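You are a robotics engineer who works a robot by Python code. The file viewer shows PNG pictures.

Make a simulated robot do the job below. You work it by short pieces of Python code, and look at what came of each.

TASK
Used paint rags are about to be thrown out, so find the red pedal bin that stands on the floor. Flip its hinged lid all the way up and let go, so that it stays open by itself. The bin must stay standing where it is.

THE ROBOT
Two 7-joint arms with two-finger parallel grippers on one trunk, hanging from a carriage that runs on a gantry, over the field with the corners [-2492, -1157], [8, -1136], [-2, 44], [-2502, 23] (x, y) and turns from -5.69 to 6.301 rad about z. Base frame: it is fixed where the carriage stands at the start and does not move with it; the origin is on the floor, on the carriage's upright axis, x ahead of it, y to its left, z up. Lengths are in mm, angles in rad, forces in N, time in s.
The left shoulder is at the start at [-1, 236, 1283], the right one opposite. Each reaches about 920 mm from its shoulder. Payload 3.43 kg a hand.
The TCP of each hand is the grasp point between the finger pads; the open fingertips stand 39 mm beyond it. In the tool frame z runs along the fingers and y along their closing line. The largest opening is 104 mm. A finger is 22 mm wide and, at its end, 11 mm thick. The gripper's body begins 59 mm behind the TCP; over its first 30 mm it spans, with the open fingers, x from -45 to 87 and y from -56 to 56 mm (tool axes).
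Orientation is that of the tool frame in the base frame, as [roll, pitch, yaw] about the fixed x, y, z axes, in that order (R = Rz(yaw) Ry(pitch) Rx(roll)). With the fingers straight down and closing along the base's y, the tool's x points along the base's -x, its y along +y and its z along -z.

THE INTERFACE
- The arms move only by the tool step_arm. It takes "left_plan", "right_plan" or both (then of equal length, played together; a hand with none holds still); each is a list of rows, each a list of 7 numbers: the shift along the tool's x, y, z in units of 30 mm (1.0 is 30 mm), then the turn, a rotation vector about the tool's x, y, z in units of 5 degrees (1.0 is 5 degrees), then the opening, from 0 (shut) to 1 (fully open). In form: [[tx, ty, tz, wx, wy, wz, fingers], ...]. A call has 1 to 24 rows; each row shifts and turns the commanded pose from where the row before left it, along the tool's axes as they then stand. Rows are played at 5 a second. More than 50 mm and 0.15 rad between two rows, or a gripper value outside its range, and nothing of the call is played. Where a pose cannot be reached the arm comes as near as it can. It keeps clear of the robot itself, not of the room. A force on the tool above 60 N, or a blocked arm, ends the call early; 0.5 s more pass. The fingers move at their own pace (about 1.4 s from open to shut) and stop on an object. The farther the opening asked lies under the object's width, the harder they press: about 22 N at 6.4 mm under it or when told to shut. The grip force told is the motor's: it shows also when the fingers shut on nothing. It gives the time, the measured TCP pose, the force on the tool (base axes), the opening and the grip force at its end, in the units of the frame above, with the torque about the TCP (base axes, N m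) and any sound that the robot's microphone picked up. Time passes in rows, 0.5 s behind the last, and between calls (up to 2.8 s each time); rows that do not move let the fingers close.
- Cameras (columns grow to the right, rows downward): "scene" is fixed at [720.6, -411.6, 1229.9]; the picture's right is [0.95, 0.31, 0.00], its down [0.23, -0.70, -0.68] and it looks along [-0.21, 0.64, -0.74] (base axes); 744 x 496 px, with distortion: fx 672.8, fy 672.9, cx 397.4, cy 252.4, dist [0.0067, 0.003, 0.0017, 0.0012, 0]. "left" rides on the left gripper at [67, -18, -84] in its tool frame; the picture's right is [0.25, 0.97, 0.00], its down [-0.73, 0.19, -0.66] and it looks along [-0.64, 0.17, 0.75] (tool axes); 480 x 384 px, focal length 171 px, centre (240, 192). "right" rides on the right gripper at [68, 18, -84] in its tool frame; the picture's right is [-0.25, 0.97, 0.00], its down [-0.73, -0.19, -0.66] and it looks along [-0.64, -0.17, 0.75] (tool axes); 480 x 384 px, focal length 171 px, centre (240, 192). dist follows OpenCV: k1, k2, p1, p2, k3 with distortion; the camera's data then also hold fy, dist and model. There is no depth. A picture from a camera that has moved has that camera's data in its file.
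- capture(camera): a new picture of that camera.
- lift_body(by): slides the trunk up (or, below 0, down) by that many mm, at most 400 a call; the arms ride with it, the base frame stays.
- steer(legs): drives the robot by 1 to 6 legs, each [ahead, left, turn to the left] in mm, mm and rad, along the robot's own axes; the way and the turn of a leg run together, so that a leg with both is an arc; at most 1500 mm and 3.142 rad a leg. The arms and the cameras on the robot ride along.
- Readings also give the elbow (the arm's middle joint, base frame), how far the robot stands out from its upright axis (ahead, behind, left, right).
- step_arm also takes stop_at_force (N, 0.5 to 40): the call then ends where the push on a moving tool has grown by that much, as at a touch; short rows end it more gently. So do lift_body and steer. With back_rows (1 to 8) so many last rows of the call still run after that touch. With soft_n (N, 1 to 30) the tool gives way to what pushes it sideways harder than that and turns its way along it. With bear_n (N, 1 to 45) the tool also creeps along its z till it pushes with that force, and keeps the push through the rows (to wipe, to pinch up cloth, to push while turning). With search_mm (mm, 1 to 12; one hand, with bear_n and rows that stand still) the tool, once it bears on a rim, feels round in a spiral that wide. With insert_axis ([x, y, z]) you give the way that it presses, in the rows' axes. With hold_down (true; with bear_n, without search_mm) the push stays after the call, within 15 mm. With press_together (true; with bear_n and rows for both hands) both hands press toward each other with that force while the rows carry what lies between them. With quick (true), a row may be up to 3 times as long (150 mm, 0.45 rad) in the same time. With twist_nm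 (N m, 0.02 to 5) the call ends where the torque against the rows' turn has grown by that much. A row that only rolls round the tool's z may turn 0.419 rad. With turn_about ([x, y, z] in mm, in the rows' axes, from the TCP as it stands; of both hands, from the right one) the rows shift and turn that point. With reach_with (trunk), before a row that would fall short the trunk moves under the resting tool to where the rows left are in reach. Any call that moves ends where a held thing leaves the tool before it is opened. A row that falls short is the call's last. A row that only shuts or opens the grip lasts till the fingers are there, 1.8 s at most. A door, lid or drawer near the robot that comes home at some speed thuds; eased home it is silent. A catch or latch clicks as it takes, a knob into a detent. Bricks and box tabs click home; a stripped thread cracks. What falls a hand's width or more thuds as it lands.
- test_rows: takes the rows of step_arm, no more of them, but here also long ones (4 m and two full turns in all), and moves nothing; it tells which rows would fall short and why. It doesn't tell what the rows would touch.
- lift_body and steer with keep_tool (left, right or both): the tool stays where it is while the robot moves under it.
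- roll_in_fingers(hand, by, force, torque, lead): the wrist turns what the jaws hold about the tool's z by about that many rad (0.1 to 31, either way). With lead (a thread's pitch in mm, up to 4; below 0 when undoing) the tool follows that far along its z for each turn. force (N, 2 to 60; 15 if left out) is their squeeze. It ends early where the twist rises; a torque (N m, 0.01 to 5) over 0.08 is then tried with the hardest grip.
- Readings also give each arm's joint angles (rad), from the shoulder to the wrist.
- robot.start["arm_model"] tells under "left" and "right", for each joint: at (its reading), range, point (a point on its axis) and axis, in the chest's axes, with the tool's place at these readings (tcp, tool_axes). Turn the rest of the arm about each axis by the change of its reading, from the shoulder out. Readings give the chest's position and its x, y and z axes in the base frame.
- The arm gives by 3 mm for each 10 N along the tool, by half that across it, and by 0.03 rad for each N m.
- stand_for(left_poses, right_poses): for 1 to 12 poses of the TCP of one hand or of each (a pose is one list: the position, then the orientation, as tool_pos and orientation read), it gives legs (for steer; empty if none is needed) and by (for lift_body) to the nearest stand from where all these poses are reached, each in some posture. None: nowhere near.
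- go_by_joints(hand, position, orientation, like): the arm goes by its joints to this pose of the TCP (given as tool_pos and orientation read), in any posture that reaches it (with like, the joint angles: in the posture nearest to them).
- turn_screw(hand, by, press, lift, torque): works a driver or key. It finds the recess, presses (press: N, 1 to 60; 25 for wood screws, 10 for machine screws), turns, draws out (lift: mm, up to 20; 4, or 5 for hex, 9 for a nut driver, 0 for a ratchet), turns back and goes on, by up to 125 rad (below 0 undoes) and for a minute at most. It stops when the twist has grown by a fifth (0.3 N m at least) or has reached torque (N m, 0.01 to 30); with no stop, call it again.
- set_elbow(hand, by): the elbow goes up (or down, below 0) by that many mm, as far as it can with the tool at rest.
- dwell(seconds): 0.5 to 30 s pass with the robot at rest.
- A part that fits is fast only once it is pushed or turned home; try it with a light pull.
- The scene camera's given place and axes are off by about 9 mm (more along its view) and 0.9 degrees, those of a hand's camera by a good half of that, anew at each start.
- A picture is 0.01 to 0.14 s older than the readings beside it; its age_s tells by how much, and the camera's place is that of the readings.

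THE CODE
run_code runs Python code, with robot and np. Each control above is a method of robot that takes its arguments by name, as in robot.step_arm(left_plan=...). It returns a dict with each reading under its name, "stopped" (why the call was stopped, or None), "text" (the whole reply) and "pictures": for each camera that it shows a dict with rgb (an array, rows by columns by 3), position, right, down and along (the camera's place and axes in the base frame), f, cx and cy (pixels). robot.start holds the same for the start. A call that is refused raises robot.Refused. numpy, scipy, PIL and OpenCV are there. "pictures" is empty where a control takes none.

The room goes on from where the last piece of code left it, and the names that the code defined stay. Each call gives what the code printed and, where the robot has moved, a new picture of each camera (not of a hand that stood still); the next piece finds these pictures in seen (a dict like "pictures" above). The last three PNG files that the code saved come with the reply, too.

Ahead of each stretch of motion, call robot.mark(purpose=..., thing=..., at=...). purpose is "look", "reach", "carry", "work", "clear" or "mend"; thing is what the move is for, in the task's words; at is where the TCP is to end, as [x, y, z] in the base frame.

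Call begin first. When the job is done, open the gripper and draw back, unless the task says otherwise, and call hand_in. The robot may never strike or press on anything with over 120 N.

Request:
begin()

```text
The code runs in /workdir/runs/start0.
clock: 0.0
left_tool_pos: [338.9, 218.3, 790.7]
left_orientation: [-3.141, 0.001, -3.142]
left_contact_force: [0.0, -0.9, -0.9]
left_ft_torque: [-0.02, 0.03, 0.0]
left_finger_gap: 104.0
left_gripper_force: 0.0
left_joint angles: [-0.052, -0.705, 0.892, 1.477, 0.686, -2.046, 0.738]
left_elbow: [-40.4, 238.0, 1008.5]
right_tool_pos: [308.2, -114.1, 740.1]
right_orientation: [3.141, 0.0, -3.141]
right_contact_force: [0.2, -1.2, -0.4]
right_ft_torque: [0.01, -0.02, 0.01]
right_finger_gap: 103.7
right_gripper_force: 0.1
right_joint angles: [-0.374, -0.56, 0.588, 1.562, 0.628, -1.937, 1.004]
right_elbow: [-44.0, -249.2, 984.4]
trunk travel left (down, up): [-296.0, 344.0]
robot x, y, heading: [-1.0, 1.1, 0.002]
stands out: [403.0, 181.0, 310.0, 342.0]
chest position: [-1.7, 0.7, 1283.1]
chest axes: [[1.0, 0.0, 0.0], [0.0, 1.0, 0.0], [0.0, 0.0, 1.0]]
at 0 s; pictures: scene, right, left
```

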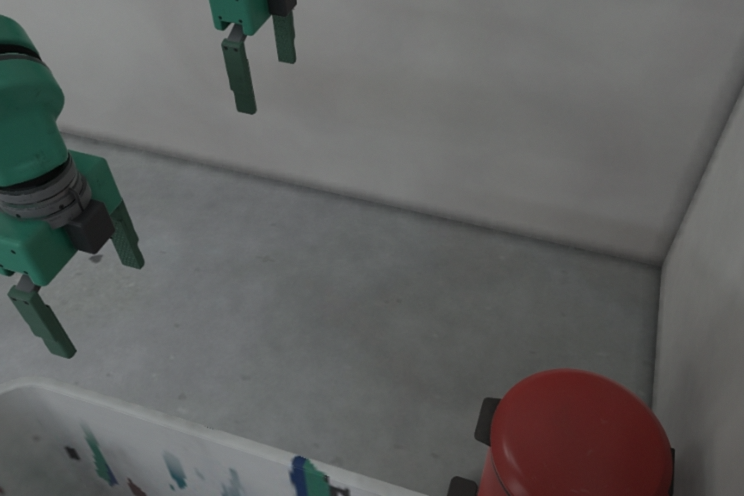

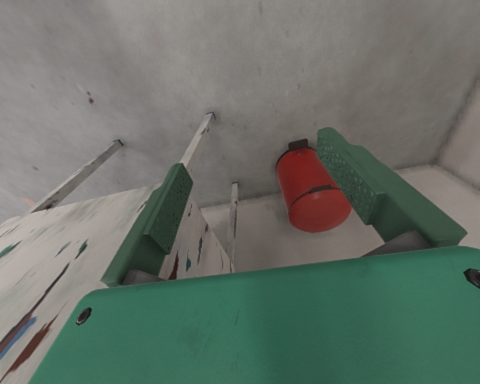

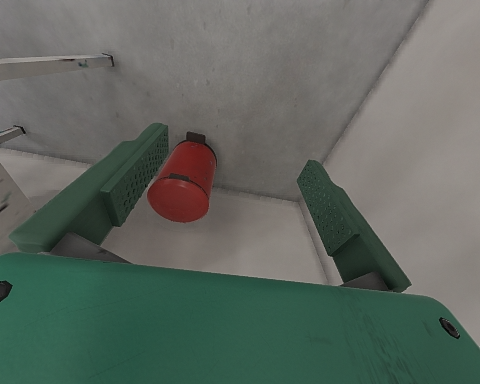

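```python
from PIL import Image
import cv2
S=robot.start
print(S.keys())
for k,p in S['pictures'].items():
    print(k,{a:b for a,b in p.items() if a!='rgb'})
print(S['arm_model'])
def crop(p,box,sc,name):
    im=Image.fromarray(p['rgb']).crop(box)
    im=im.resize((im.width*sc,im.height*sc),Image.BICUBIC); im.save(name)
P=S['pictures']
crop(P['scene'],(420,336,720,496),4,'s.png')
crop(P['right'],(260,120,380,250),8,'r.png')
crop(P['left'],(125,115,245,245),8,'l.png')
```

```text
dict_keys(['stopped', 'text', 'clock', 'left_tool_pos', 'left_orientation', 'left_contact_force', 'left_ft_torque', 'left_finger_gap', 'left_gripper_force', 'left_joint angles', 'left_elbow', 'right_tool_pos', 'right_orientation', 'right_contact_force', 'right_ft_torque', 'right_finger_gap', 'right_gripper_force', 'right_joint angles', 'right_elbow', 'trunk travel left (down, up)', 'robot x, y, heading', 'stands out', 'chest position', 'chest axes', 'pictures', 'arm_model'])
scene {'position': array([ 720.6, -411.6, 1229.9]), 'right': array([0.9496, 0.3134, 0.    ]), 'down': array([ 0.2306, -0.6985, -0.6774]), 'along': array([-0.2123,  0.6433, -0.7356]), 'f': 672.8, 'cx': 397.4, 'cy': 252.4, 'fy': 672.9, 'dist': array([0.0067, 0.003 , 0.0017, 0.0012, 0.    ]), 'model': 'radial', 'age_s': 0.038}
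right {'position': array([242.3, -95.8, 822.7]), 'right': array([2.519e-01, 9.677e-01, 4.000e-04]), 'down': array([ 0.7299, -0.1902,  0.6566]), 'along': array([ 0.6355, -0.165 , -0.7543]), 'f': 171.3, 'cx': 240.0, 'cy': 192.0, 'age_s': 0.048}
left {'position': array([271.8, 200.7, 872.9]), 'right': array([-0.2535,  0.9673,  0.001 ]), 'down': array([0.7293, 0.1905, 0.6572]), 'along': array([ 0.6355,  0.1673, -0.7538]), 'f': 171.3, 'cx': 240.0, 'cy': 192.0, 'age_s': 0.02}
{'left': {'at': [-0.05166, -0.70459, 0.89117, 1.47637, 0.68609, -2.045, 0.73793], 'range': [[-1.8675, 1.8675], [-1.15192, 2.16421], [-0.45379, 1.65806], [0.03491, 2.56563], [-2.86234, 2.86234], [-2.86234, 2.86234], [-3.00197, 3.00197]], 'point': [[0.0, 235.9, 102.8], [0.0, 235.9, 0.0], [-104.6, 241.3, -123.2], [-37.8, 237.9, -275.1], [85.5, 231.5, -301.4], [340.1, 218.3, -277.8], [340.1, 218.3, -347.8]], 'axis': [[0.0, 0.0, 1.0], [-0.0517, -0.9987, 0.0], [-0.0517, -0.9987, 0.0], [-0.0517, -0.9987, 0.0], [-0.9944, 0.0514, -0.0921], [-0.5825, -0.6407, 0.5002], [0.0001, -0.0001, 1.0]], 'slides': [False, False, False, False, False, False, False], 'tcp': [340.1, 218.3, -492.3], 'tool_axes': [[-1.0, 0.0, 0.0001], [0.0, 1.0, 0.0], [-0.0001, 0.0001, -1.0]]}, 'right': {'at': [-0.3742, -0.55955, 0.588, 1.56155, 0.62867, -1.93766, 1.00287], 'range': [[-1.8675, 1.8675], [-1.15192, 2.16421], [-0.45379, 1.65806], [0.03491, 2.56563], [-2.86234, 2.86234], [-2.86234, 2.86234], [-3.00197, 3.00197]], 'point': [[0.0, -235.9, 102.8], [0.0, -235.9, 0.0], [-79.9, -267.3, -137.0], [-40.7, -251.9, -297.6], [72.1, -207.6, -332.8], [310.5, -114.0, -327.8], [310.5, -114.0, -397.8]], 'axis': [[0.0, 0.0, -1.0], [0.3655, -0.9308, 0.0], [0.3655, -0.9308, 0.0], [0.3655, -0.9308, 0.0], [0.9306, 0.3654, 0.0193], [0.7306, -0.4655, -0.4995],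 [0.0007, -0.0003, -1.0]], 'slides': [False, False, False, False, False, False, False], 'tcp': [310.6, -114.1, -542.3], 'tool_axes': [[-1.0, -0.0005, -0.0007], [-0.0005, 1.0, -0.0003], [0.0007, -0.0003, -1.0]]}}
at 0 s; pictures: s.png, r.png, l.png
```

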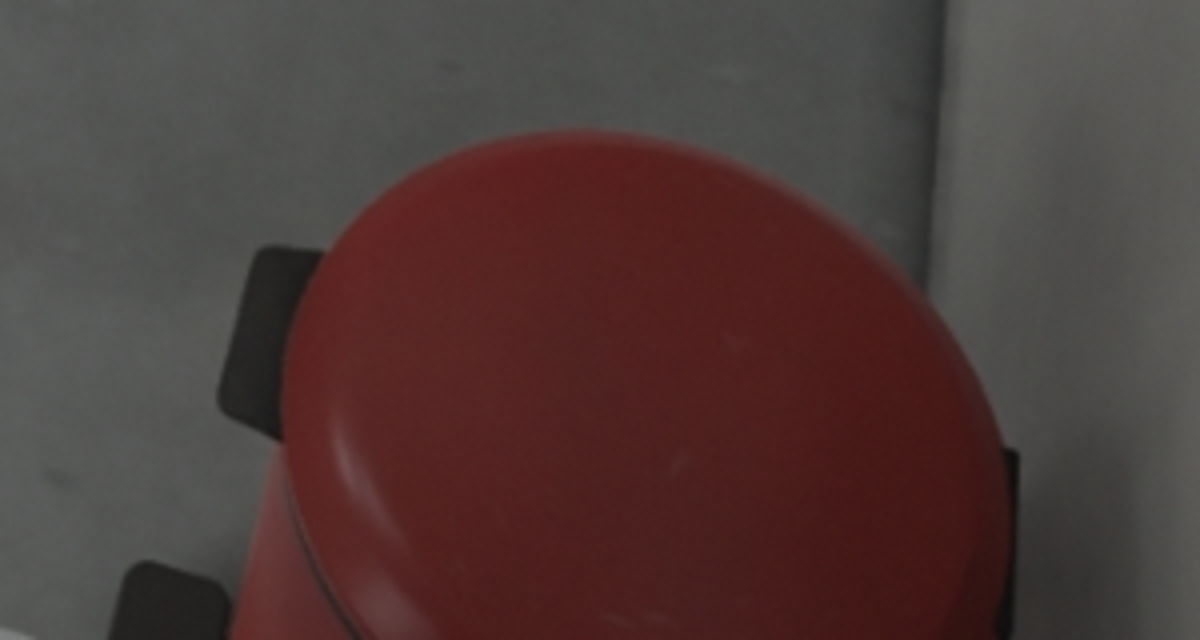

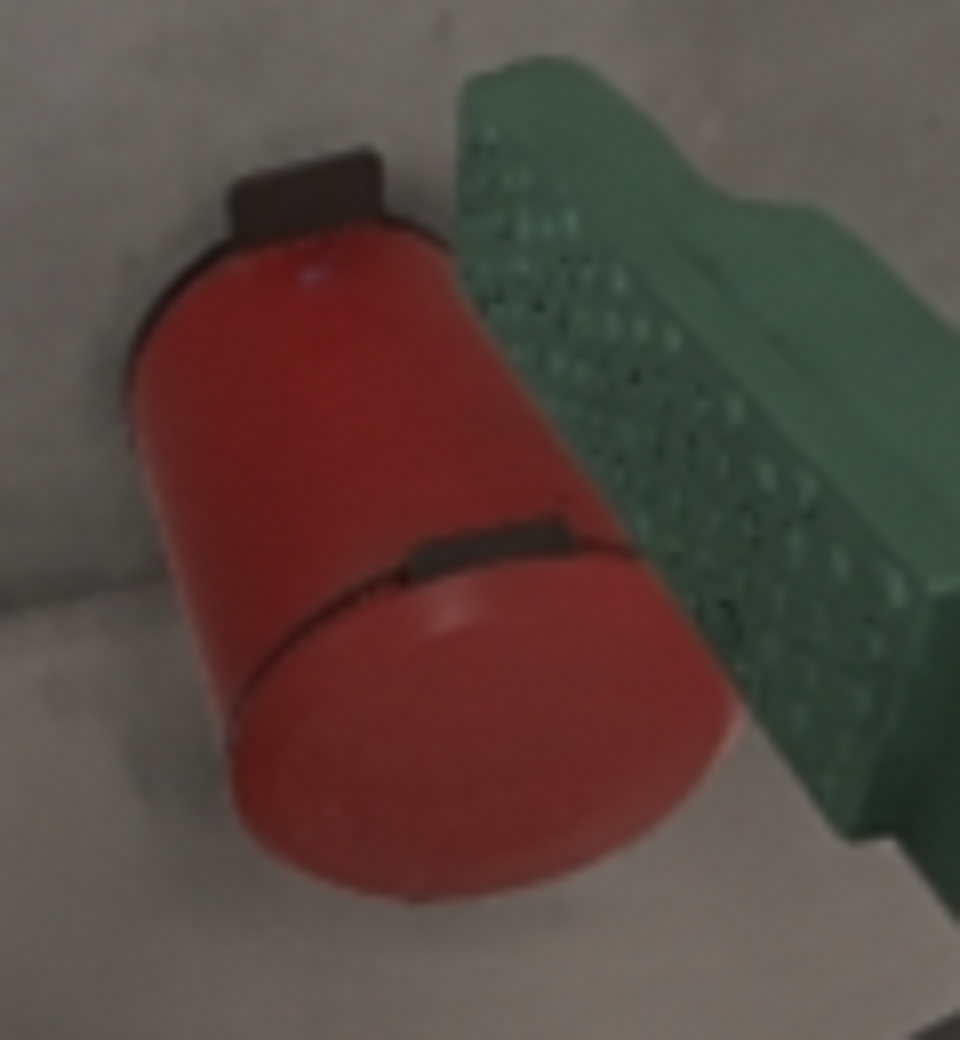

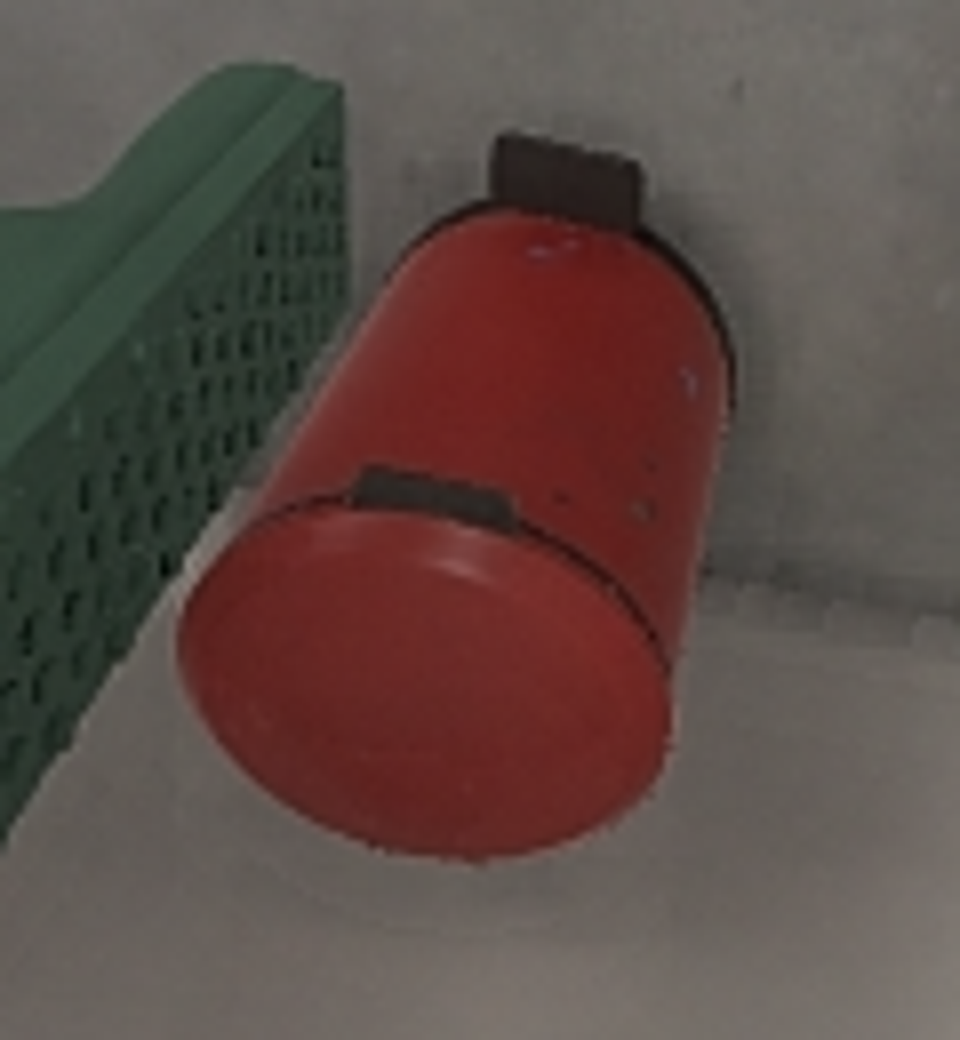

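```python
def ray(p,u,v):
    x=(u-p['cx'])/p['f']; y=(v-p['cy'])/p.get('fy',p['f'])
    if 'dist' in p:
        K=np.array([[p['f'],0,p['cx']],[0,p['fy'],p['cy']],[0,0,1]])
        x,y=cv2.undistortPoints(np.array([[[u,v]]],float),K,np.array(p['dist']))[0,0]
    d=p['along']+x*p['right']+y*p['down']
    return np.array(p['position']),d/np.linalg.norm(d)
def proj(p,X):
    X=np.atleast_2d(X)-p['position']
    c=np.stack([X@p['right'],X@p['down'],X@p['along']],1)
    K=np.array([[p['f'],0,p['cx']],[0,p.get('fy',p['f']),p['cy']],[0,0,1]])
    return cv2.projectPoints(c,np.zeros(3),np.zeros(3),K,np.array(p.get('dist',np.zeros(5))))[0][:,0]
def tri(*obs):
    A=np.zeros((3,3));b=np.zeros(3);rs=[ray(*o) for o in obs]
    for o,d in rs:
        M=np.eye(3)-np.outer(d,d);A+=M;b+=M@o
    X=np.linalg.solve(A,b)
    return X.round(1),[round(float(np.linalg.norm(np.cross(X-o,d))),1) for o,d in rs]
def onz(p,u,v,z):
    o,d=ray(p,u,v);return (o+d*(z-o[2])/d[2]).round(1)
s,r,l=P['scene'],P['right'],P['left']
print('tab -y',tri((s,474,438),(r,311.5,187.8),(l,170.6,172.7)))
print('tab +y',tri((s,485,397),(r,330.3,184),(l,188.3,176.5)))
print('pedal +y',tri((s,452,475),(r,307,138),(l,205,135)))
print('pedal -y',tri((r,288.5,142.5),(l,187,131)))
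print('corner',tri((s,661,266),(r,436,165),(l,299,201)))
for uv in [(661,266),(400,210),(70,133),(653,400)]: print('floor',onz(s,*uv,0))
for uv in [(299,201),(215,187),(425,5),(30,155),(110,60),(22,130)]: print('floor l',onz(l,*uv,0))
for uv in [(436,165),(270,194),(211,114),(120,142),(235,182)]: print('floor r',onz(r,*uv,0))
```

```text
tab -y (array([680.5,  49.5, 356.9]), [1.2, 2.3, 2.0])
tab +y (array([679.6, 113.7, 358.9]), [3.2, 2.6, 2.6])
pedal +y (array([646.3, 123.2,  54.7]), [2.4, 1.2, 1.5])
pedal -y (array([644.3,  36.6,  60. ]), [1.1, 1.1])
corner (array([985.2, 809.9,  16.8]), [2.8, 12.6, 12.1])
floor [988.9 822.9   0. ]
floor [324.5 810.5   0. ]
floor [-710.2  818.     0. ]
floor [995.5 436.7   0. ]
floor l [983.9 820.5   0. ]
floor l [1007.   223.9    0. ]
floor l [ 13.9 796.8   0. ]
floor l [1039.4 -830.5    0. ]
floor l [ 455.9 -293.3    0. ]
floor l [ 882. -795.    0.]
floor r [1018.3  837.1    0. ]
floor r [1000.6  -93.3   -0. ]
floor r [ 445.8 -285.     0. ]
floor r [ 456.2 -780.4    0. ]
floor r [ 850.  -284.8    0. ]
at 0 s; pictures: none, as the robot has not moved
```

```python
from scipy.optimize import least_squares
sp=np.array([(283,380),(300,293),(350,220),(450,157),(580,128),(720,155),(850,226),(950,333),(1005,450),(1012,530),(995,630),(290,490),(350,632)])/4+(420-.5,336-.5)
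lp=np.array([(178,630),(200,720),(300,815),(470,860),(600,825),(672,730),(655,640),(590,570),(530,530),(340,500),(270,515),(205,570)])/8+(125-.5,115-.5)
rp=np.array([(230,770),(260,845),(420,902),(560,875),(680,805),(735,725),(620,550),(390,577),(300,635),(245,700)])/8+(260-.5,120-.5)
for z in (350,355,360,365,370,380):
    out=[]
    for p,pts in ((s,sp),(l,lp),(r,rp)):
        Q=np.array([onz(p,*uv,z)[:2] for uv in pts])
        f=least_squares(lambda c:np.linalg.norm(Q-c[:2],axis=1)-c[2],[800,80,110])
        out.append((f.x.round(1),round(np.abs(f.fun).max(),1)))
    print(z,out)
for z in (350,360,370,380): print(z,onz(s,420+1019/4,336+450/4,z),onz(s,420+1012/4,336+635/4,z), onz(s,420+325/4,336+251/4,z),onz(s,420+281/4,336+440/4,z))
def enh(p,box,sc,name,g=0.6):
    a=p['rgb'][box[1]:box[3],box[0]:box[2]].astype(float)/255
    a=(a/a.max())**g
    im=Image.fromarray((a*255).astype('uint8'));im.resize((im.width*sc,im.height*sc),Image.BICUBIC).save(name)
def avg(cam,n=6):
    ps=[robot.capture(camera=cam)['pictures'][cam] for i in range(n)]
    p=dict(ps[0]);p['rgb']=np.mean([q['rgb'] for q in ps],0).round().astype('uint8');return p
sa=avg('scene')
enh(sa,(440,380,540,496),9,'a.png');enh(sa,(630,400,730,496),9,'b.png');enh(sa,(0,0,744,496),2,'c.png',.8)
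```

```text
350 [(array([824.1,  88.8, 126.5]), np.float64(2.8)), (array([833.1,  77.4, 130.7]), np.float64(4.7)), (array([829.5,  87.4, 130.7]), np.float64(6.0))]
355 [(array([823.6,  86. , 125.8]), np.float64(2.7)), (array([827.8,  78.6, 129.4]), np.float64(4.8)), (array([823.3,  85.5, 129.3]), np.float64(5.9))]
360 [(array([823. ,  83.2, 125.1]), np.float64(2.7)), (array([822.4,  79.8, 128.2]), np.float64(4.7)), (array([817.1,  83.6, 127.9]), np.float64(5.9))]
365 [(array([822.4,  80.3, 124.4]), np.float64(2.7)), (array([817.,  81., 127.]), np.float64(4.7)), (array([810.9,  81.6, 126.5]), np.float64(5.8))]
370 [(array([821.8,  77.5, 123.7]), np.float64(2.7)), (array([811.6,  82.2, 125.7]), np.float64(4.6)), (array([804.6,  79.7, 125.2]), np.float64(5.8))]
380 [(array([820.6,  71.8, 122.2]), np.float64(2.7)), (array([800.9,  84.5, 123.2]), np.float64(4.5)), (array([792.2,  75.8, 122.4]), np.float64(5.6))]
350 [951.2 126.  350. ] [952.  57. 350.] [704.7 126.7 350. ] [706.   48.2 350. ]
360 [948.5 119.9 360. ] [949.3  51.6 360. ] [704.8 120.6 360. ] [706.1  43.  360. ]
370 [945.9 113.8 370. ] [946.7  46.3 370. ] [705.  114.5 370. ] [706.3  37.8 370. ]
380 [943.3 107.7 380. ] [944.1  41.  380. ] [705.2 108.4 380. ] [706.5  32.5 380. ]
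at 0 s; pictures: a.png, b.png, c.png
```

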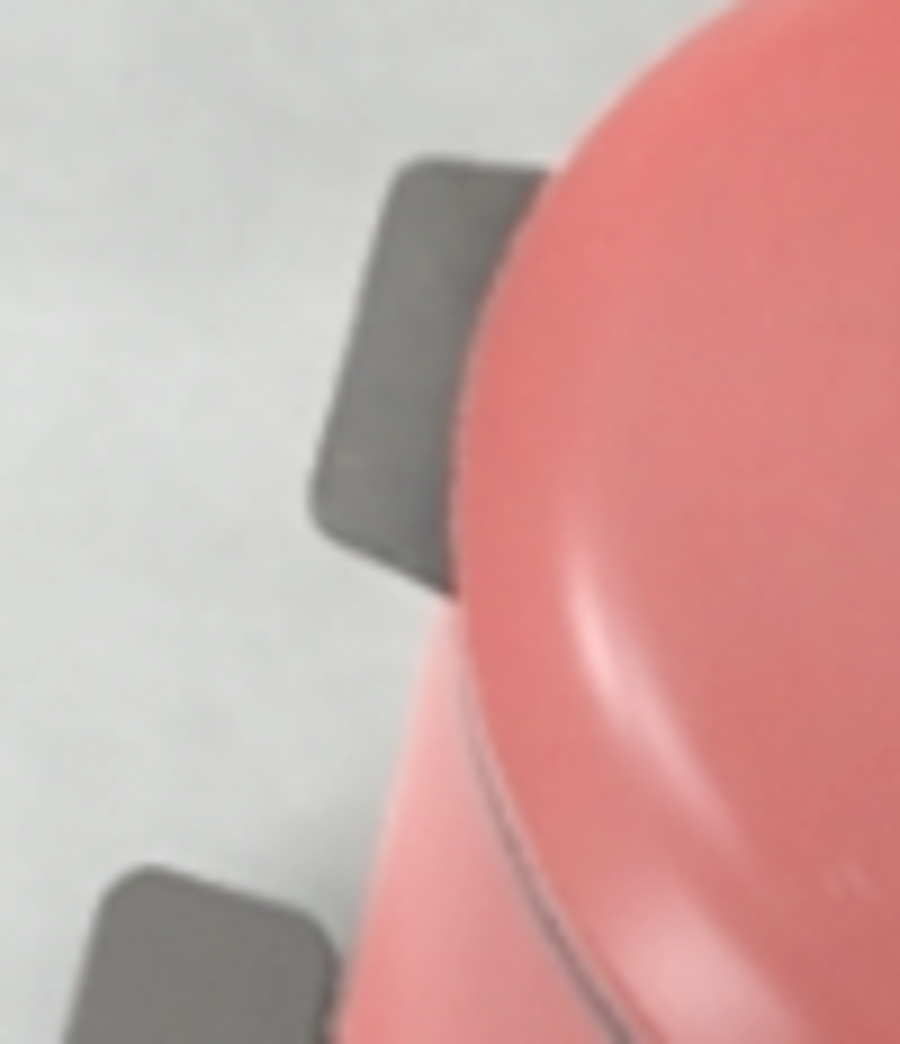

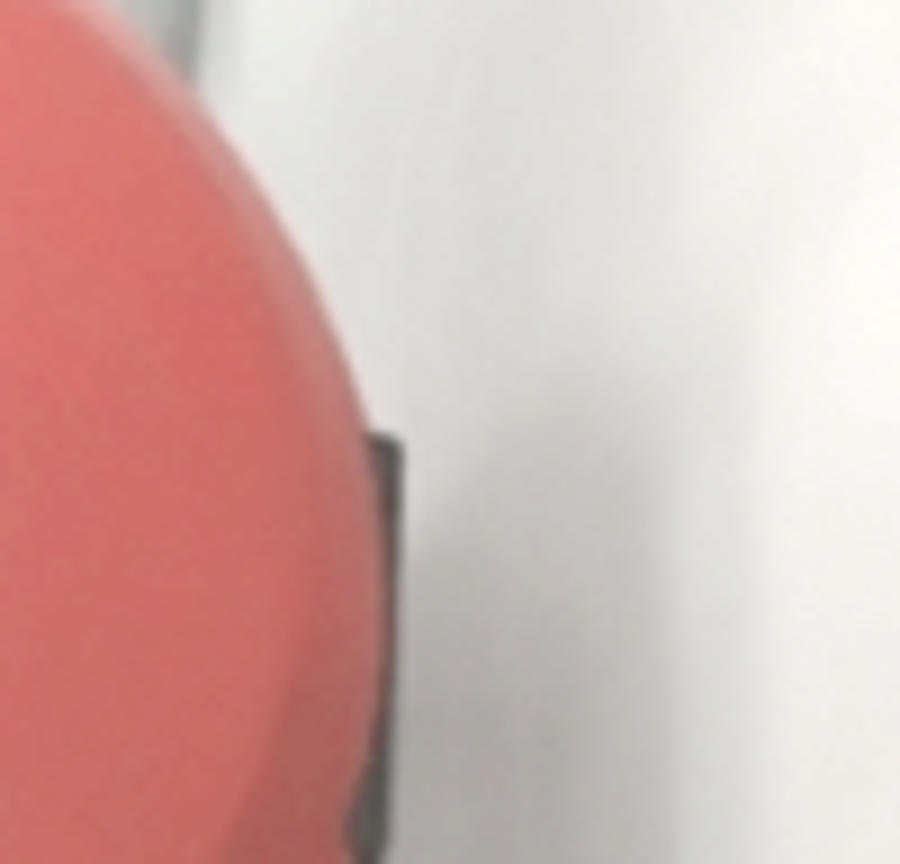

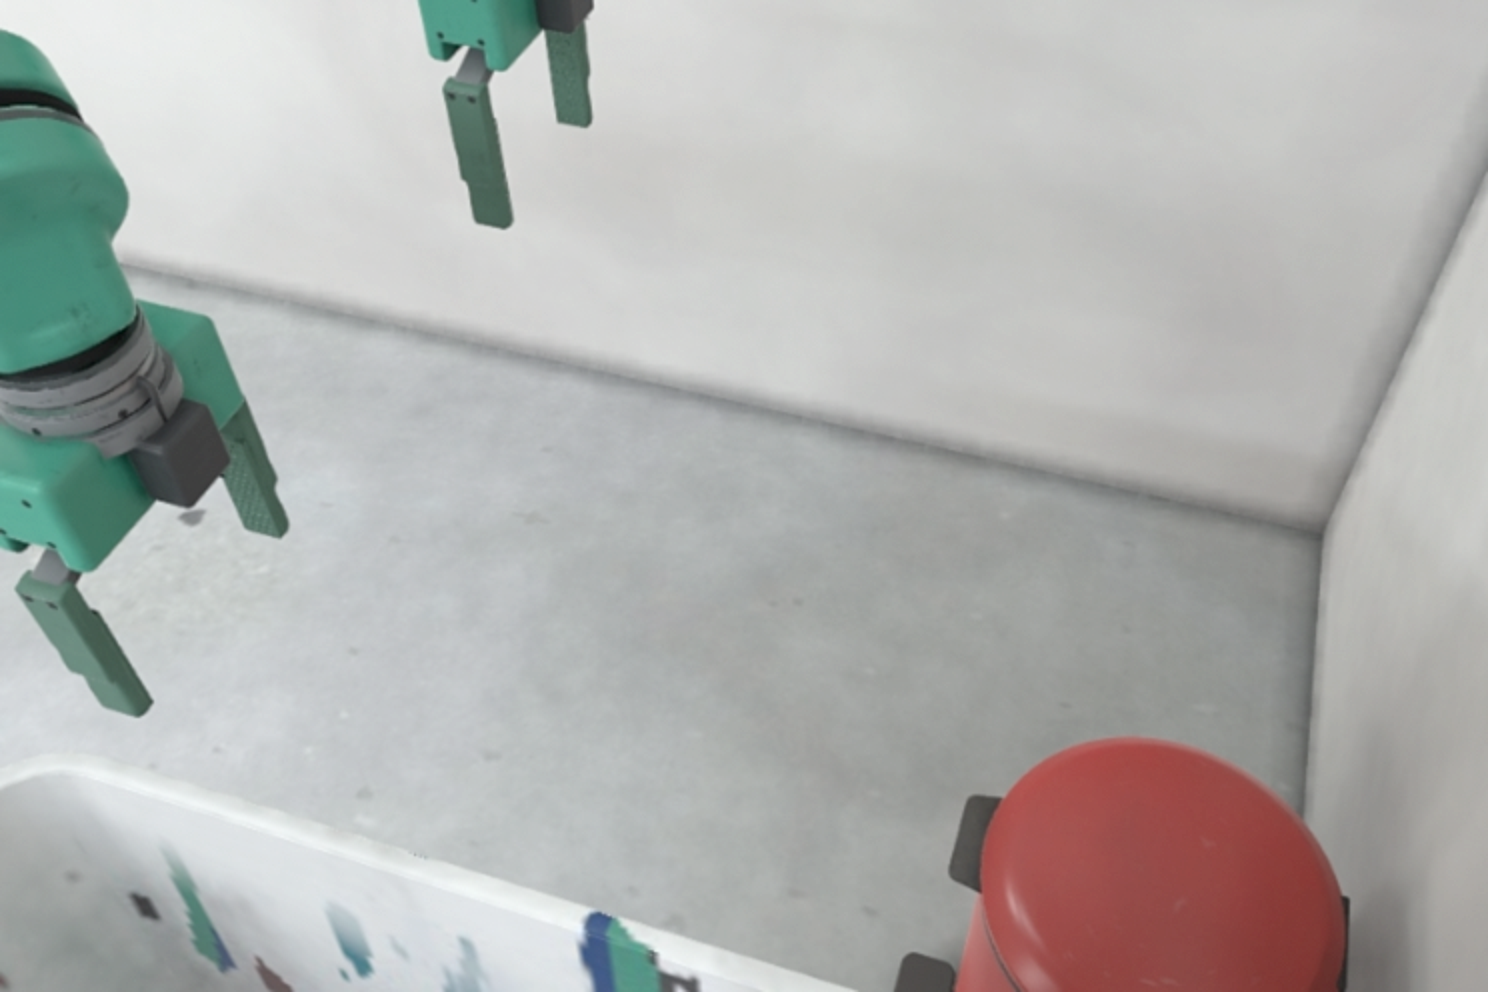

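```python
from scipy.spatial.transform import Rotation as Rot
H=np.array([945,82,356.])
def Rt(al,yaw=0):
    a=np.radians(al)
    R=np.array([[0,1,0],[np.sin(a),0,np.cos(a)],[np.cos(a),0,-np.sin(a)]]).T
    return Rot.from_euler('z',yaw,degrees=True).as_matrix()@R
def lidpt(th,rad,n=0,H_=None):
    t=np.radians(th);h=H if H_ is None else H_
    return h+rad*np.array([-np.cos(t),0,np.sin(t)])+n*np.array([np.sin(t),0,np.cos(t)])
def pose(tip,al,g,L=42):
    R=Rt(al);return tip-R@np.array([0,-g/2,L]),R
def pl(p,R): return list(map(float,p))+list(map(float,Rot.from_matrix(R).as_euler('xyz')))
for a0,a1 in ((10,70),(20,65),(30,60),(40,50),(30,45)):
    ps=[pl(*pose(lidpt(th,250,-5),a0+(a1-a0)*max(th,0)/100,30)) for th in (-5,0,20,40,60,80,100)]
    try:
        o=robot.stand_for(left_poses=ps);print(a0,a1,o['text'])
    except robot.Refused as e: print(e)
for z in (750,800,850,900):
    print(z,[onz(s,*uv,z) for uv in ((0,385),(35,377),(200,424),(430,495))])
print([onz(r,*uv,550) for uv in ((0,220),(150,186),(195,200),(232,265))])
```

```text
10 70 legs: None
by: None
20 65 legs: None
by: None
30 60 legs: None
by: None
40 50 legs: [[-0.3, 41.1, 0.0], [0.0, 0.0, -1.571]]
by: -200.0
30 45 legs: [[-0.3, 41.1, 0.0], [0.0, 0.0, -1.571]]
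by: -200.0
750 [array([ 318.7, -233.9,  750. ]), array([ 340.9, -218.6,  750. ]), array([ 492.2, -214.1,  750. ]), array([ 679.6, -212. ,  750. ])]
800 [array([ 360.6, -252.4,  800. ]), array([ 380.5, -238.8,  800. ]), array([ 516. , -234.7,  800. ]), array([ 683.9, -232.8,  800. ])]
850 [array([ 402.5, -270.9,  850. ]), array([ 420. , -258.9,  850. ]), array([ 539.8, -255.2,  850. ]), array([ 688.1, -253.6,  850. ])]
900 [array([ 444.3, -289.4,  900. ]), array([ 459.6, -279. ,  900. ]), array([ 563.6, -275.8,  900. ]), array([ 692.4, -274.4,  900. ])]
[array([ 411.5, -749.4,  550. ]), array([ 409.8, -329.7,  550. ]), array([ 469.7, -257.1,  550. ]), array([ 779.5, -263.2,  550. ])]
at 0 s; pictures: scene
```

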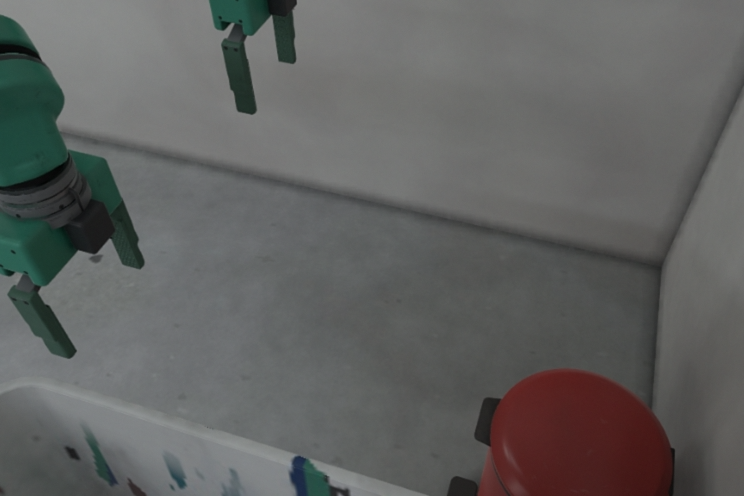

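```python
AM=S['arm_model']
def fk(hand,q,chest,hd,pts=False):
    m=AM[hand];R=np.eye(3);t=np.zeros(3);js=[]
    for i in range(7):
        a=np.array(m['axis'][i]);a/=np.linalg.norm(a);p=np.array(m['point'][i])
        js.append(R@p+t)
        Ri=Rot.from_rotvec(a*(q[i]-m['at'][i])).as_matrix()
        t=t+R@(p-Ri@p);R=R@Ri
    C=Rot.from_euler('z',hd).as_matrix()
    p=C@(R@np.array(m['tcp'])+t)+chest;Rr=C@R@np.array(m['tool_axes']).T
    if pts: return p,Rr,np.array(js)@C.T+chest
    return p,Rr
def ik(hand,p,R,chest,hd,q0):
    rg=np.array(AM[hand]['range']);q0=np.clip(q0,rg[:,0]+.051,rg[:,1]-.051)
    def f(q):
        a,B=fk(hand,q,chest,hd)
        return np.r_[a-p,200*Rot.from_matrix(B@R.T).as_rotvec(),0.5*(q-q0)]
    o=least_squares(f,q0,bounds=(rg[:,0]+.05,rg[:,1]-.05),max_nfev=60)
    return o.x,np.linalg.norm(o.fun[:6])
np.set_printoptions(precision=2,suppress=True,linewidth=160)
for hd,cy in ((-0.8,0),(-1.0,0),(-1.2,0),(-1.4,0)):
  for a0,a1 in ((30,55),):
    print(hd,a0,a1);q=np.array(AM['left']['at'])
    ch=np.array([-2,cy,995.])
    for th in (-5,20,60,80,100):
        p,R=pose(lidpt(th,250,-5),a0+(a1-a0)*max(th,0)/100,30)
        q,e=ik('left',p,R,ch,hd,q);J=fk('left',q,ch,hd,True)[2]
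        print('  ',th,p,q,round(e,1),round(np.linalg.norm(J[5]-J[1])),J[3])
for al in (10,15,20,25,30,35,40):
    print(al,robot.stand_for(left_poses=[pl(*pose(lidpt(-4,250,-5),al,40))])['text'].replace('\n',' '))
for al in (40,45,50,55,60,65,70):
    print(al,robot.stand_for(left_poses=[pl(*pose(lidpt(100,250,-5),al,20))])['text'].replace('\n',' '))
```

```text
-0.8 30 55
   -5 [667.51  82.   363.22] [ 0.54 -0.21  0.23  1.08 -1.23 -0.27 -0.09] 0.0 617 [174.23 162.56 675.78]
   20 [682.57  82.   473.18] [ 0.56 -0.46  0.57  1.3  -0.27 -0.58 -0.92] 0.0 530 [151.45 168.22 693.47]
   60 [796.58  82.   610.31] [ 0.63 -0.12  0.76  1.12  0.17 -1.16 -1.05] 0.0 538 [273.53 146.07 727.53]
   80 [881.16  82.   643.15] [ 0.66  0.32  0.63  0.79  0.24 -1.24 -1.07] 0.0 611 [369.75 135.45 778.72]
   100 [971.69  82.   646.08] [ 0.68  1.32 -0.23  0.33  0.16 -0.95 -1.16] 1.5 706 [482.52 126.33 914.28]
-1.0 30 55
   -5 [667.51  82.   363.22] [ 0.84 -0.31  0.21  1.2  -1.16 -0.17 -0.25] 0.0 599 [168.19 132.02 676.34]
   20 [682.57  82.   473.18] [ 0.85 -0.54  0.5   1.45 -0.13 -0.55 -1.11] 0.0 507 [144.9  135.06 693.04]
   60 [796.58  82.   610.31] [ 0.9  -0.22  0.72  1.3   0.24 -1.19 -1.13] 0.0 507 [271.51 119.9  713.56]
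   80 [881.16  82.   643.15] [ 0.92  0.18  0.65  0.98  0.31 -1.31 -1.11] 0.0 580 [369.82 113.1  754.83]
   100 [971.69  82.   646.08] [ 0.93  0.79  0.3   0.53  0.28 -1.19 -1.16] 0.0 676 [471.58 108.33 839.9 ]
-1.2 30 55
   -5 [667.51  82.   363.22] [ 1.19 -0.48  0.42  1.11 -0.8  -0.02 -0.75] 0.0 587 [172.06  86.13 687.9 ]
   20 [682.57  82.   473.18] [ 1.19 -0.69  0.65  1.41  0.1  -0.48 -1.42] 0.0 493 [145.19  86.4  707.49]
   60 [796.58  82.   610.31] [ 1.19 -0.39  0.91  1.26  0.31 -1.16 -1.25] 0.0 486 [268.47  85.11 723.36]
   80 [881.16  82.   643.15] [ 1.19  0.02  0.84  0.94  0.36 -1.3  -1.2 ] 0.0 558 [368.3   84.53 756.6 ]
   100 [971.69  82.   646.08] [ 1.19  0.6   0.52  0.55  0.34 -1.24 -1.22] 0.0 654 [470.24  84.14 823.63]
-1.4 30 55
   -5 [667.51  82.   363.22] [ 1.57 -0.65  0.8   0.83 -1.2   0.18 -0.55] 0.0 583 [194.51  34.15 712.14]
   20 [682.57  82.   473.18] [ 1.55 -1.1   1.5   0.74 -2.62  0.26  0.84] 0.0 487 [184.    33.1  787.44]
   60 [796.58  82.   610.31] [ 1.6  -0.77  1.61  0.64 -2.81  0.77  0.82] 42.9 485 [263.1   46.88 798.78]
   80 [881.16  82.   643.15] [ 1.59 -0.23  1.61  0.08 -2.81  0.81  0.82] 54.6 550 [357.75  63.99 843.87]
   100 [971.69  82.   646.08] [ 1.57  0.41  0.97  0.08 -2.81  0.88  0.81] 67.4 640 [457.41  79.39 852.53]
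10 legs: None by: None
15 legs: None by: None
20 legs: None by: None
25 legs: [[-0.3, 41.1, 0.0], [0.0, 0.0, -1.571]] by: -200.0
30 legs: [[0.0, 0.0, -1.047]] by: -200.0
35 legs: [[0.0, 0.0, -1.047]] by: -200.0
40 legs: [[0.0, 0.0, -1.047]] by: -200.0
40 legs: [[0.0, 0.0, -1.047]] by: -200.0
45 legs: [[0.0, 0.0, -1.571]] by: -200.0
50 legs: [[0.0, 0.0, -1.571]] by: -200.0
55 legs: [[0.0, 0.0, -1.571]] by: -200.0
60 legs: None by: None
65 legs: None by: None
70 legs: None by: None
at 0 s; pictures: scene
```

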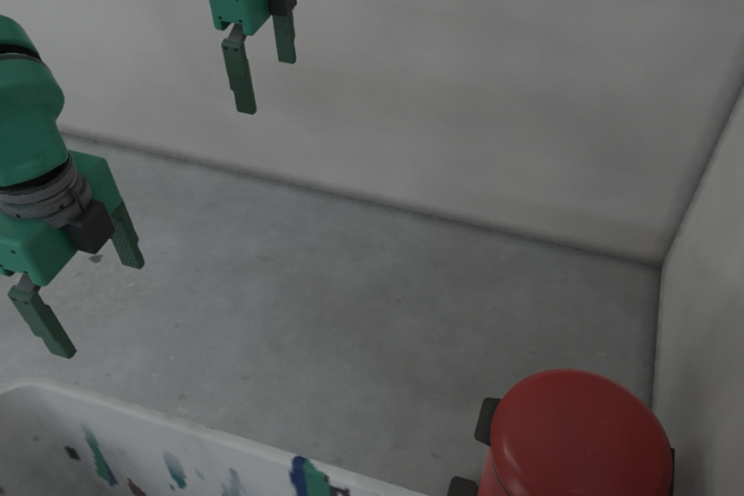

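```python
def cur(o,h='left'): return np.array(o[h+'_tool_pos'],float),Rot.from_euler('xyz',o[h+'_orientation']).as_matrix()
def rows_from(p,R,way):
    rows=[]
    for p2,R2,g in way:
        rows.append([*map(float,R.T@(p2-p)/30),*map(float,np.degrees(Rot.from_matrix(R.T@R2).as_rotvec())/5),float(np.clip(g/104,0,1))]);p,R=p2,R2
    return rows
def line(p,R,p2,R2,g1,g2,n,ease=.6):
    rv=Rot.from_matrix(R.T@R2).as_rotvec();w=[]
    for i in range(1,n+1):
        u=i/n;u=u-ease*np.sin(2*np.pi*u)/(2*np.pi)
        w.append((p+(p2-p)*u,R@Rot.from_rotvec(rv*u).as_matrix(),g1+(g2-g1)*u))
    return w
pre=np.array([580,95,455.])
robot.mark(purpose='reach',thing='lid of the red pedal bin',at=pre.tolist())
o=robot.lift_body(by=-285)
print(o['text'])
p,R=cur(o)
rows=rows_from(p,R,line(p,R,pre,Rt(42),104,70,18,.45))
print(robot.test_rows(left_plan=rows)['text'])
```

```text
clock: 3.9
left_tool_pos: [338.0, 218.3, 506.3]
left_orientation: [-3.141, 0.001, -3.142]
left_contact_force: [-0.4, 0.8, 0.9]
left_ft_torque: [0.0, -0.03, 0.0]
left_finger_gap: 104.0
left_gripper_force: 0.1
left_joint angles: [-0.052, -0.703, 0.887, 1.48, 0.688, -2.047, 0.738]
left_elbow: [-39.3, 239.5, 725.4]
right_tool_pos: [309.2, -114.2, 455.3]
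right_orientation: [3.141, 0.002, -3.141]
right_contact_force: [-0.7, -1.1, 0.5]
right_ft_torque: [0.03, -0.04, 0.0]
right_finger_gap: 103.7
right_gripper_force: 0.1
right_joint angles: [-0.374, -0.555, 0.578, 1.567, 0.63, -1.939, 1.004]
right_elbow: [-40.6, -253.2, 698.9]
trunk travel left (down, up): [-11.0, 629.0]
robot x, y, heading: [-1.0, 1.1, 0.002]
stands out: [403.0, 180.0, 310.0, 342.0]
chest position: [-1.4, 0.3, 998.4]
chest axes: [[1.0, 0.0, 0.0], [0.0, 1.0, 0.0], [0.0, 0.0, 1.0]]
every row is in reach
at 4 s; pictures: scene, right, left
```

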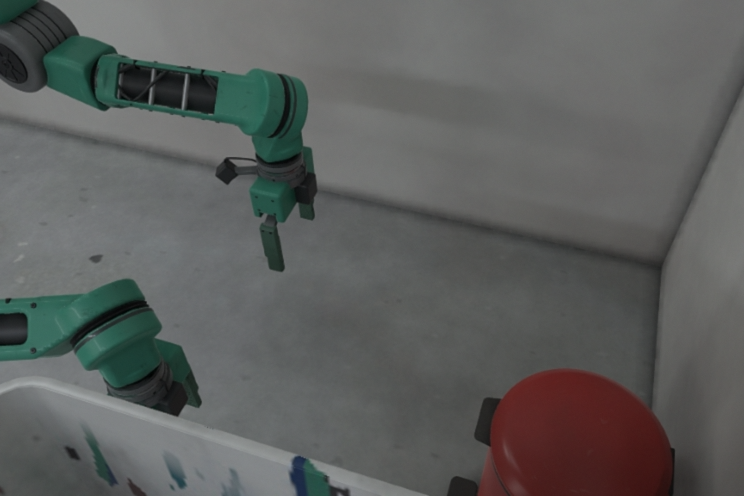

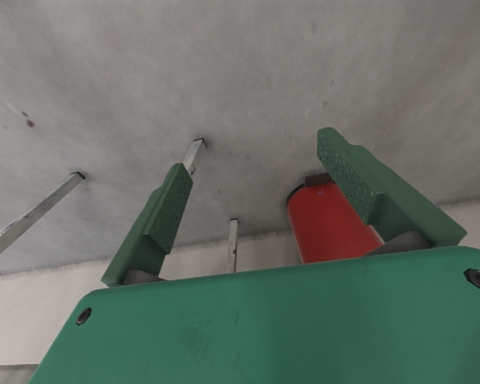

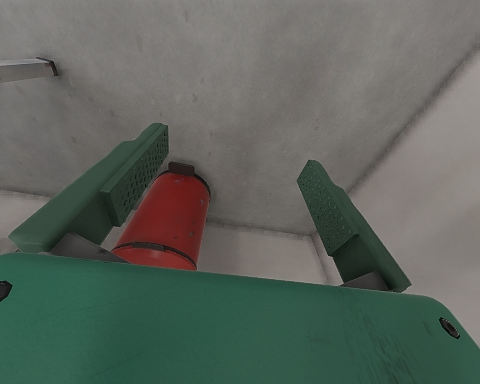

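```python
l1=seen['left'];s1=seen['scene']
enh(l1,(100,210,210,280),9,'a.png')
o=robot.step_arm(left_plan=rows);print(o['text'])
if not o['stopped']:
    o=robot.steer(legs=[[0,0,-1.05]],keep_tool='left');print(o['text'])
```

```text
clock: 8.2
left_tool_pos: [580.6, 95.3, 454.0]
left_orientation: [2.308, -0.002, 1.569]
left_contact_force: [-0.1, -0.1, -0.1]
left_ft_torque: [-0.02, 0.0, -0.01]
left_finger_gap: 69.3
left_gripper_force: 0.1
left_joint angles: [-0.321, -0.068, 0.429, 1.038, -0.218, -0.735, -0.826]
left_elbow: [76.1, 209.2, 699.2]
right_tool_pos: [308.8, -114.1, 454.8]
right_orientation: [3.141, 0.0, -3.141]
right_contact_force: [1.1, -0.7, 1.0]
right_ft_torque: [-0.03, 0.01, 0.01]
right_finger_gap: 103.7
right_gripper_force: 0.2
right_joint angles: [-0.374, -0.555, 0.578, 1.567, 0.628, -1.939, 1.004]
right_elbow: [-40.6, -253.2, 698.9]
left joints allow a turn about the tool's z of: [2.094, -3.84]
trunk travel left (down, up): [-11.0, 629.0]
robot x, y, heading: [-1.0, 1.1, 0.002]
stands out: [637.0, 165.0, 326.0, 342.0]
chest position: [-1.5, 0.3, 998.4]
chest axes: [[1.0, 0.0, -0.0001], [0.0, 1.0, 0.0], [0.0001, 0.0, 1.0]]
clock: 17.0
left_tool_pos: [579.4, 102.5, 454.0]
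left_orientation: [2.305, 0.004, 1.579]
left_contact_force: [-0.6, -0.1, 0.1]
left_ft_torque: [-0.01, -0.01, 0.0]
left_finger_gap: 69.3
left_gripper_force: 0.0
left_joint angles: [0.955, -0.846, 0.529, 1.642, 0.007, -0.572, -1.237]
left_elbow: [67.2, 131.2, 725.5]
right_tool_pos: [57.2, -325.3, 456.7]
right_orientation: [3.14, -0.001, 2.104]
right_contact_force: [0.2, 0.8, -0.5]
right_ft_torque: [0.05, 0.0, -0.02]
right_finger_gap: 103.7
right_gripper_force: 0.0
right_joint angles: [-0.374, -0.555, 0.578, 1.567, 0.628, -1.939, 1.004]
right_elbow: [-241.0, -90.2, 698.7]
trunk travel left (down, up): [-12.0, 628.0]
robot x, y, heading: [-2.3, -0.9, -1.039]
stands out: [373.0, 165.0, 605.0, 342.0]
chest position: [-1.4, 0.3, 998.4]
chest axes: [[0.5079, -0.8614, 0.0], [0.8614, 0.5079, 0.0], [0.0, 0.0, 1.0]]
at 17 s; pictures: scene, right, left, a.png
```

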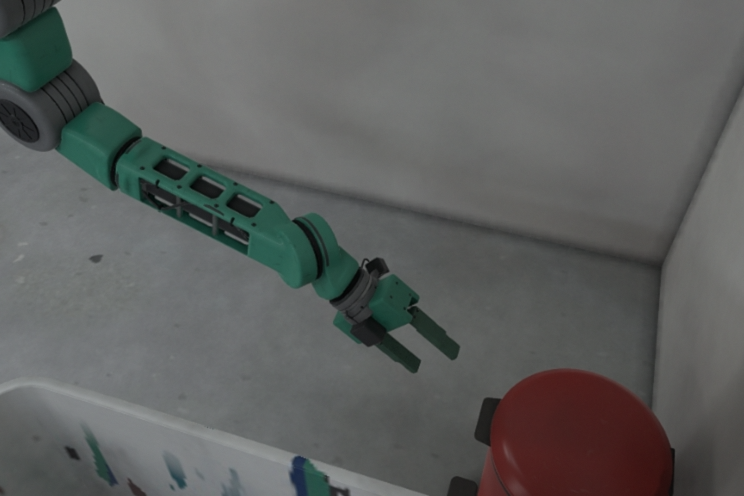

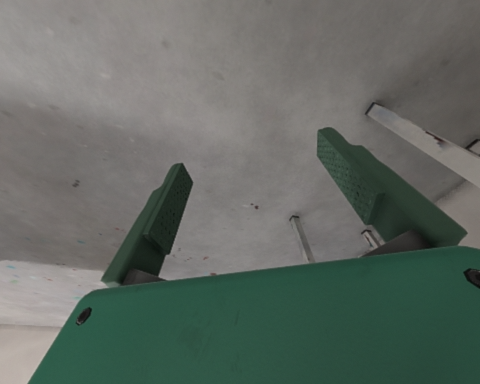

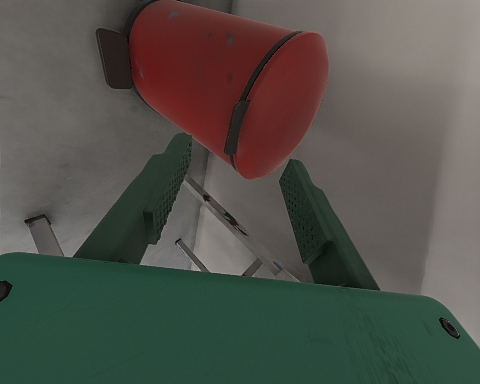

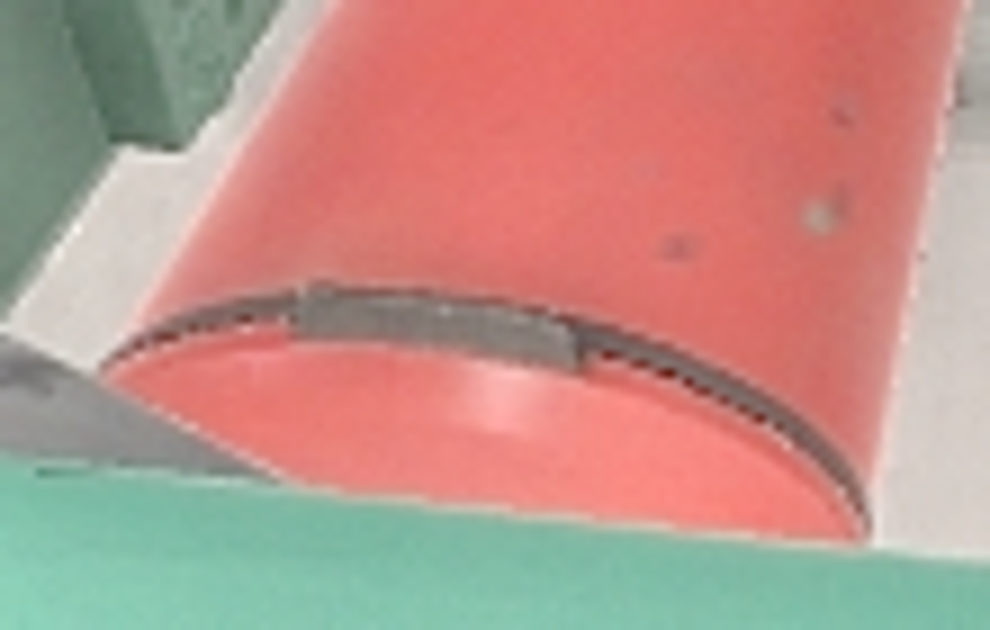

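```python
l2=avg('left');s2=avg('scene')
p,R=cur(o)
def draw(pic,box,sc,name,pts,g=.7):
    a=pic['rgb'][box[1]:box[3],box[0]:box[2]].astype(float);a=((a/a.max())**g*255).astype('uint8')
    a=cv2.resize(a,None,fx=sc,fy=sc,interpolation=cv2.INTER_CUBIC)
    if len(pts):
      for uv in proj(pic,np.array(pts,float)):
        c=((uv+.5-np.array(box[:2]))*sc).round().astype(int);cv2.circle(a,(int(c[0]),int(c[1])),3,(255,255,0),-1)
    Image.fromarray(a).save(name)
def tips(o,L=39):
    p,R=cur(o);g=o['left_finger_gap'];return [p+R@np.array([x,y*g/2,L]) for x in (-11,11) for y in (-1,1)]
tab=[[680,49.5,358],[680,113.7,358]]
draw(l2,(160,70,320,200),7,'a.png',tips(o)+tab)
draw(s2,(380,310,540,460),7,'b.png',tips(o)+tab)
draw(l,(140,100,340,200),6,'c.png',tips(S))
```

```text
at 17 s; pictures: a.png, b.png, c.png
```

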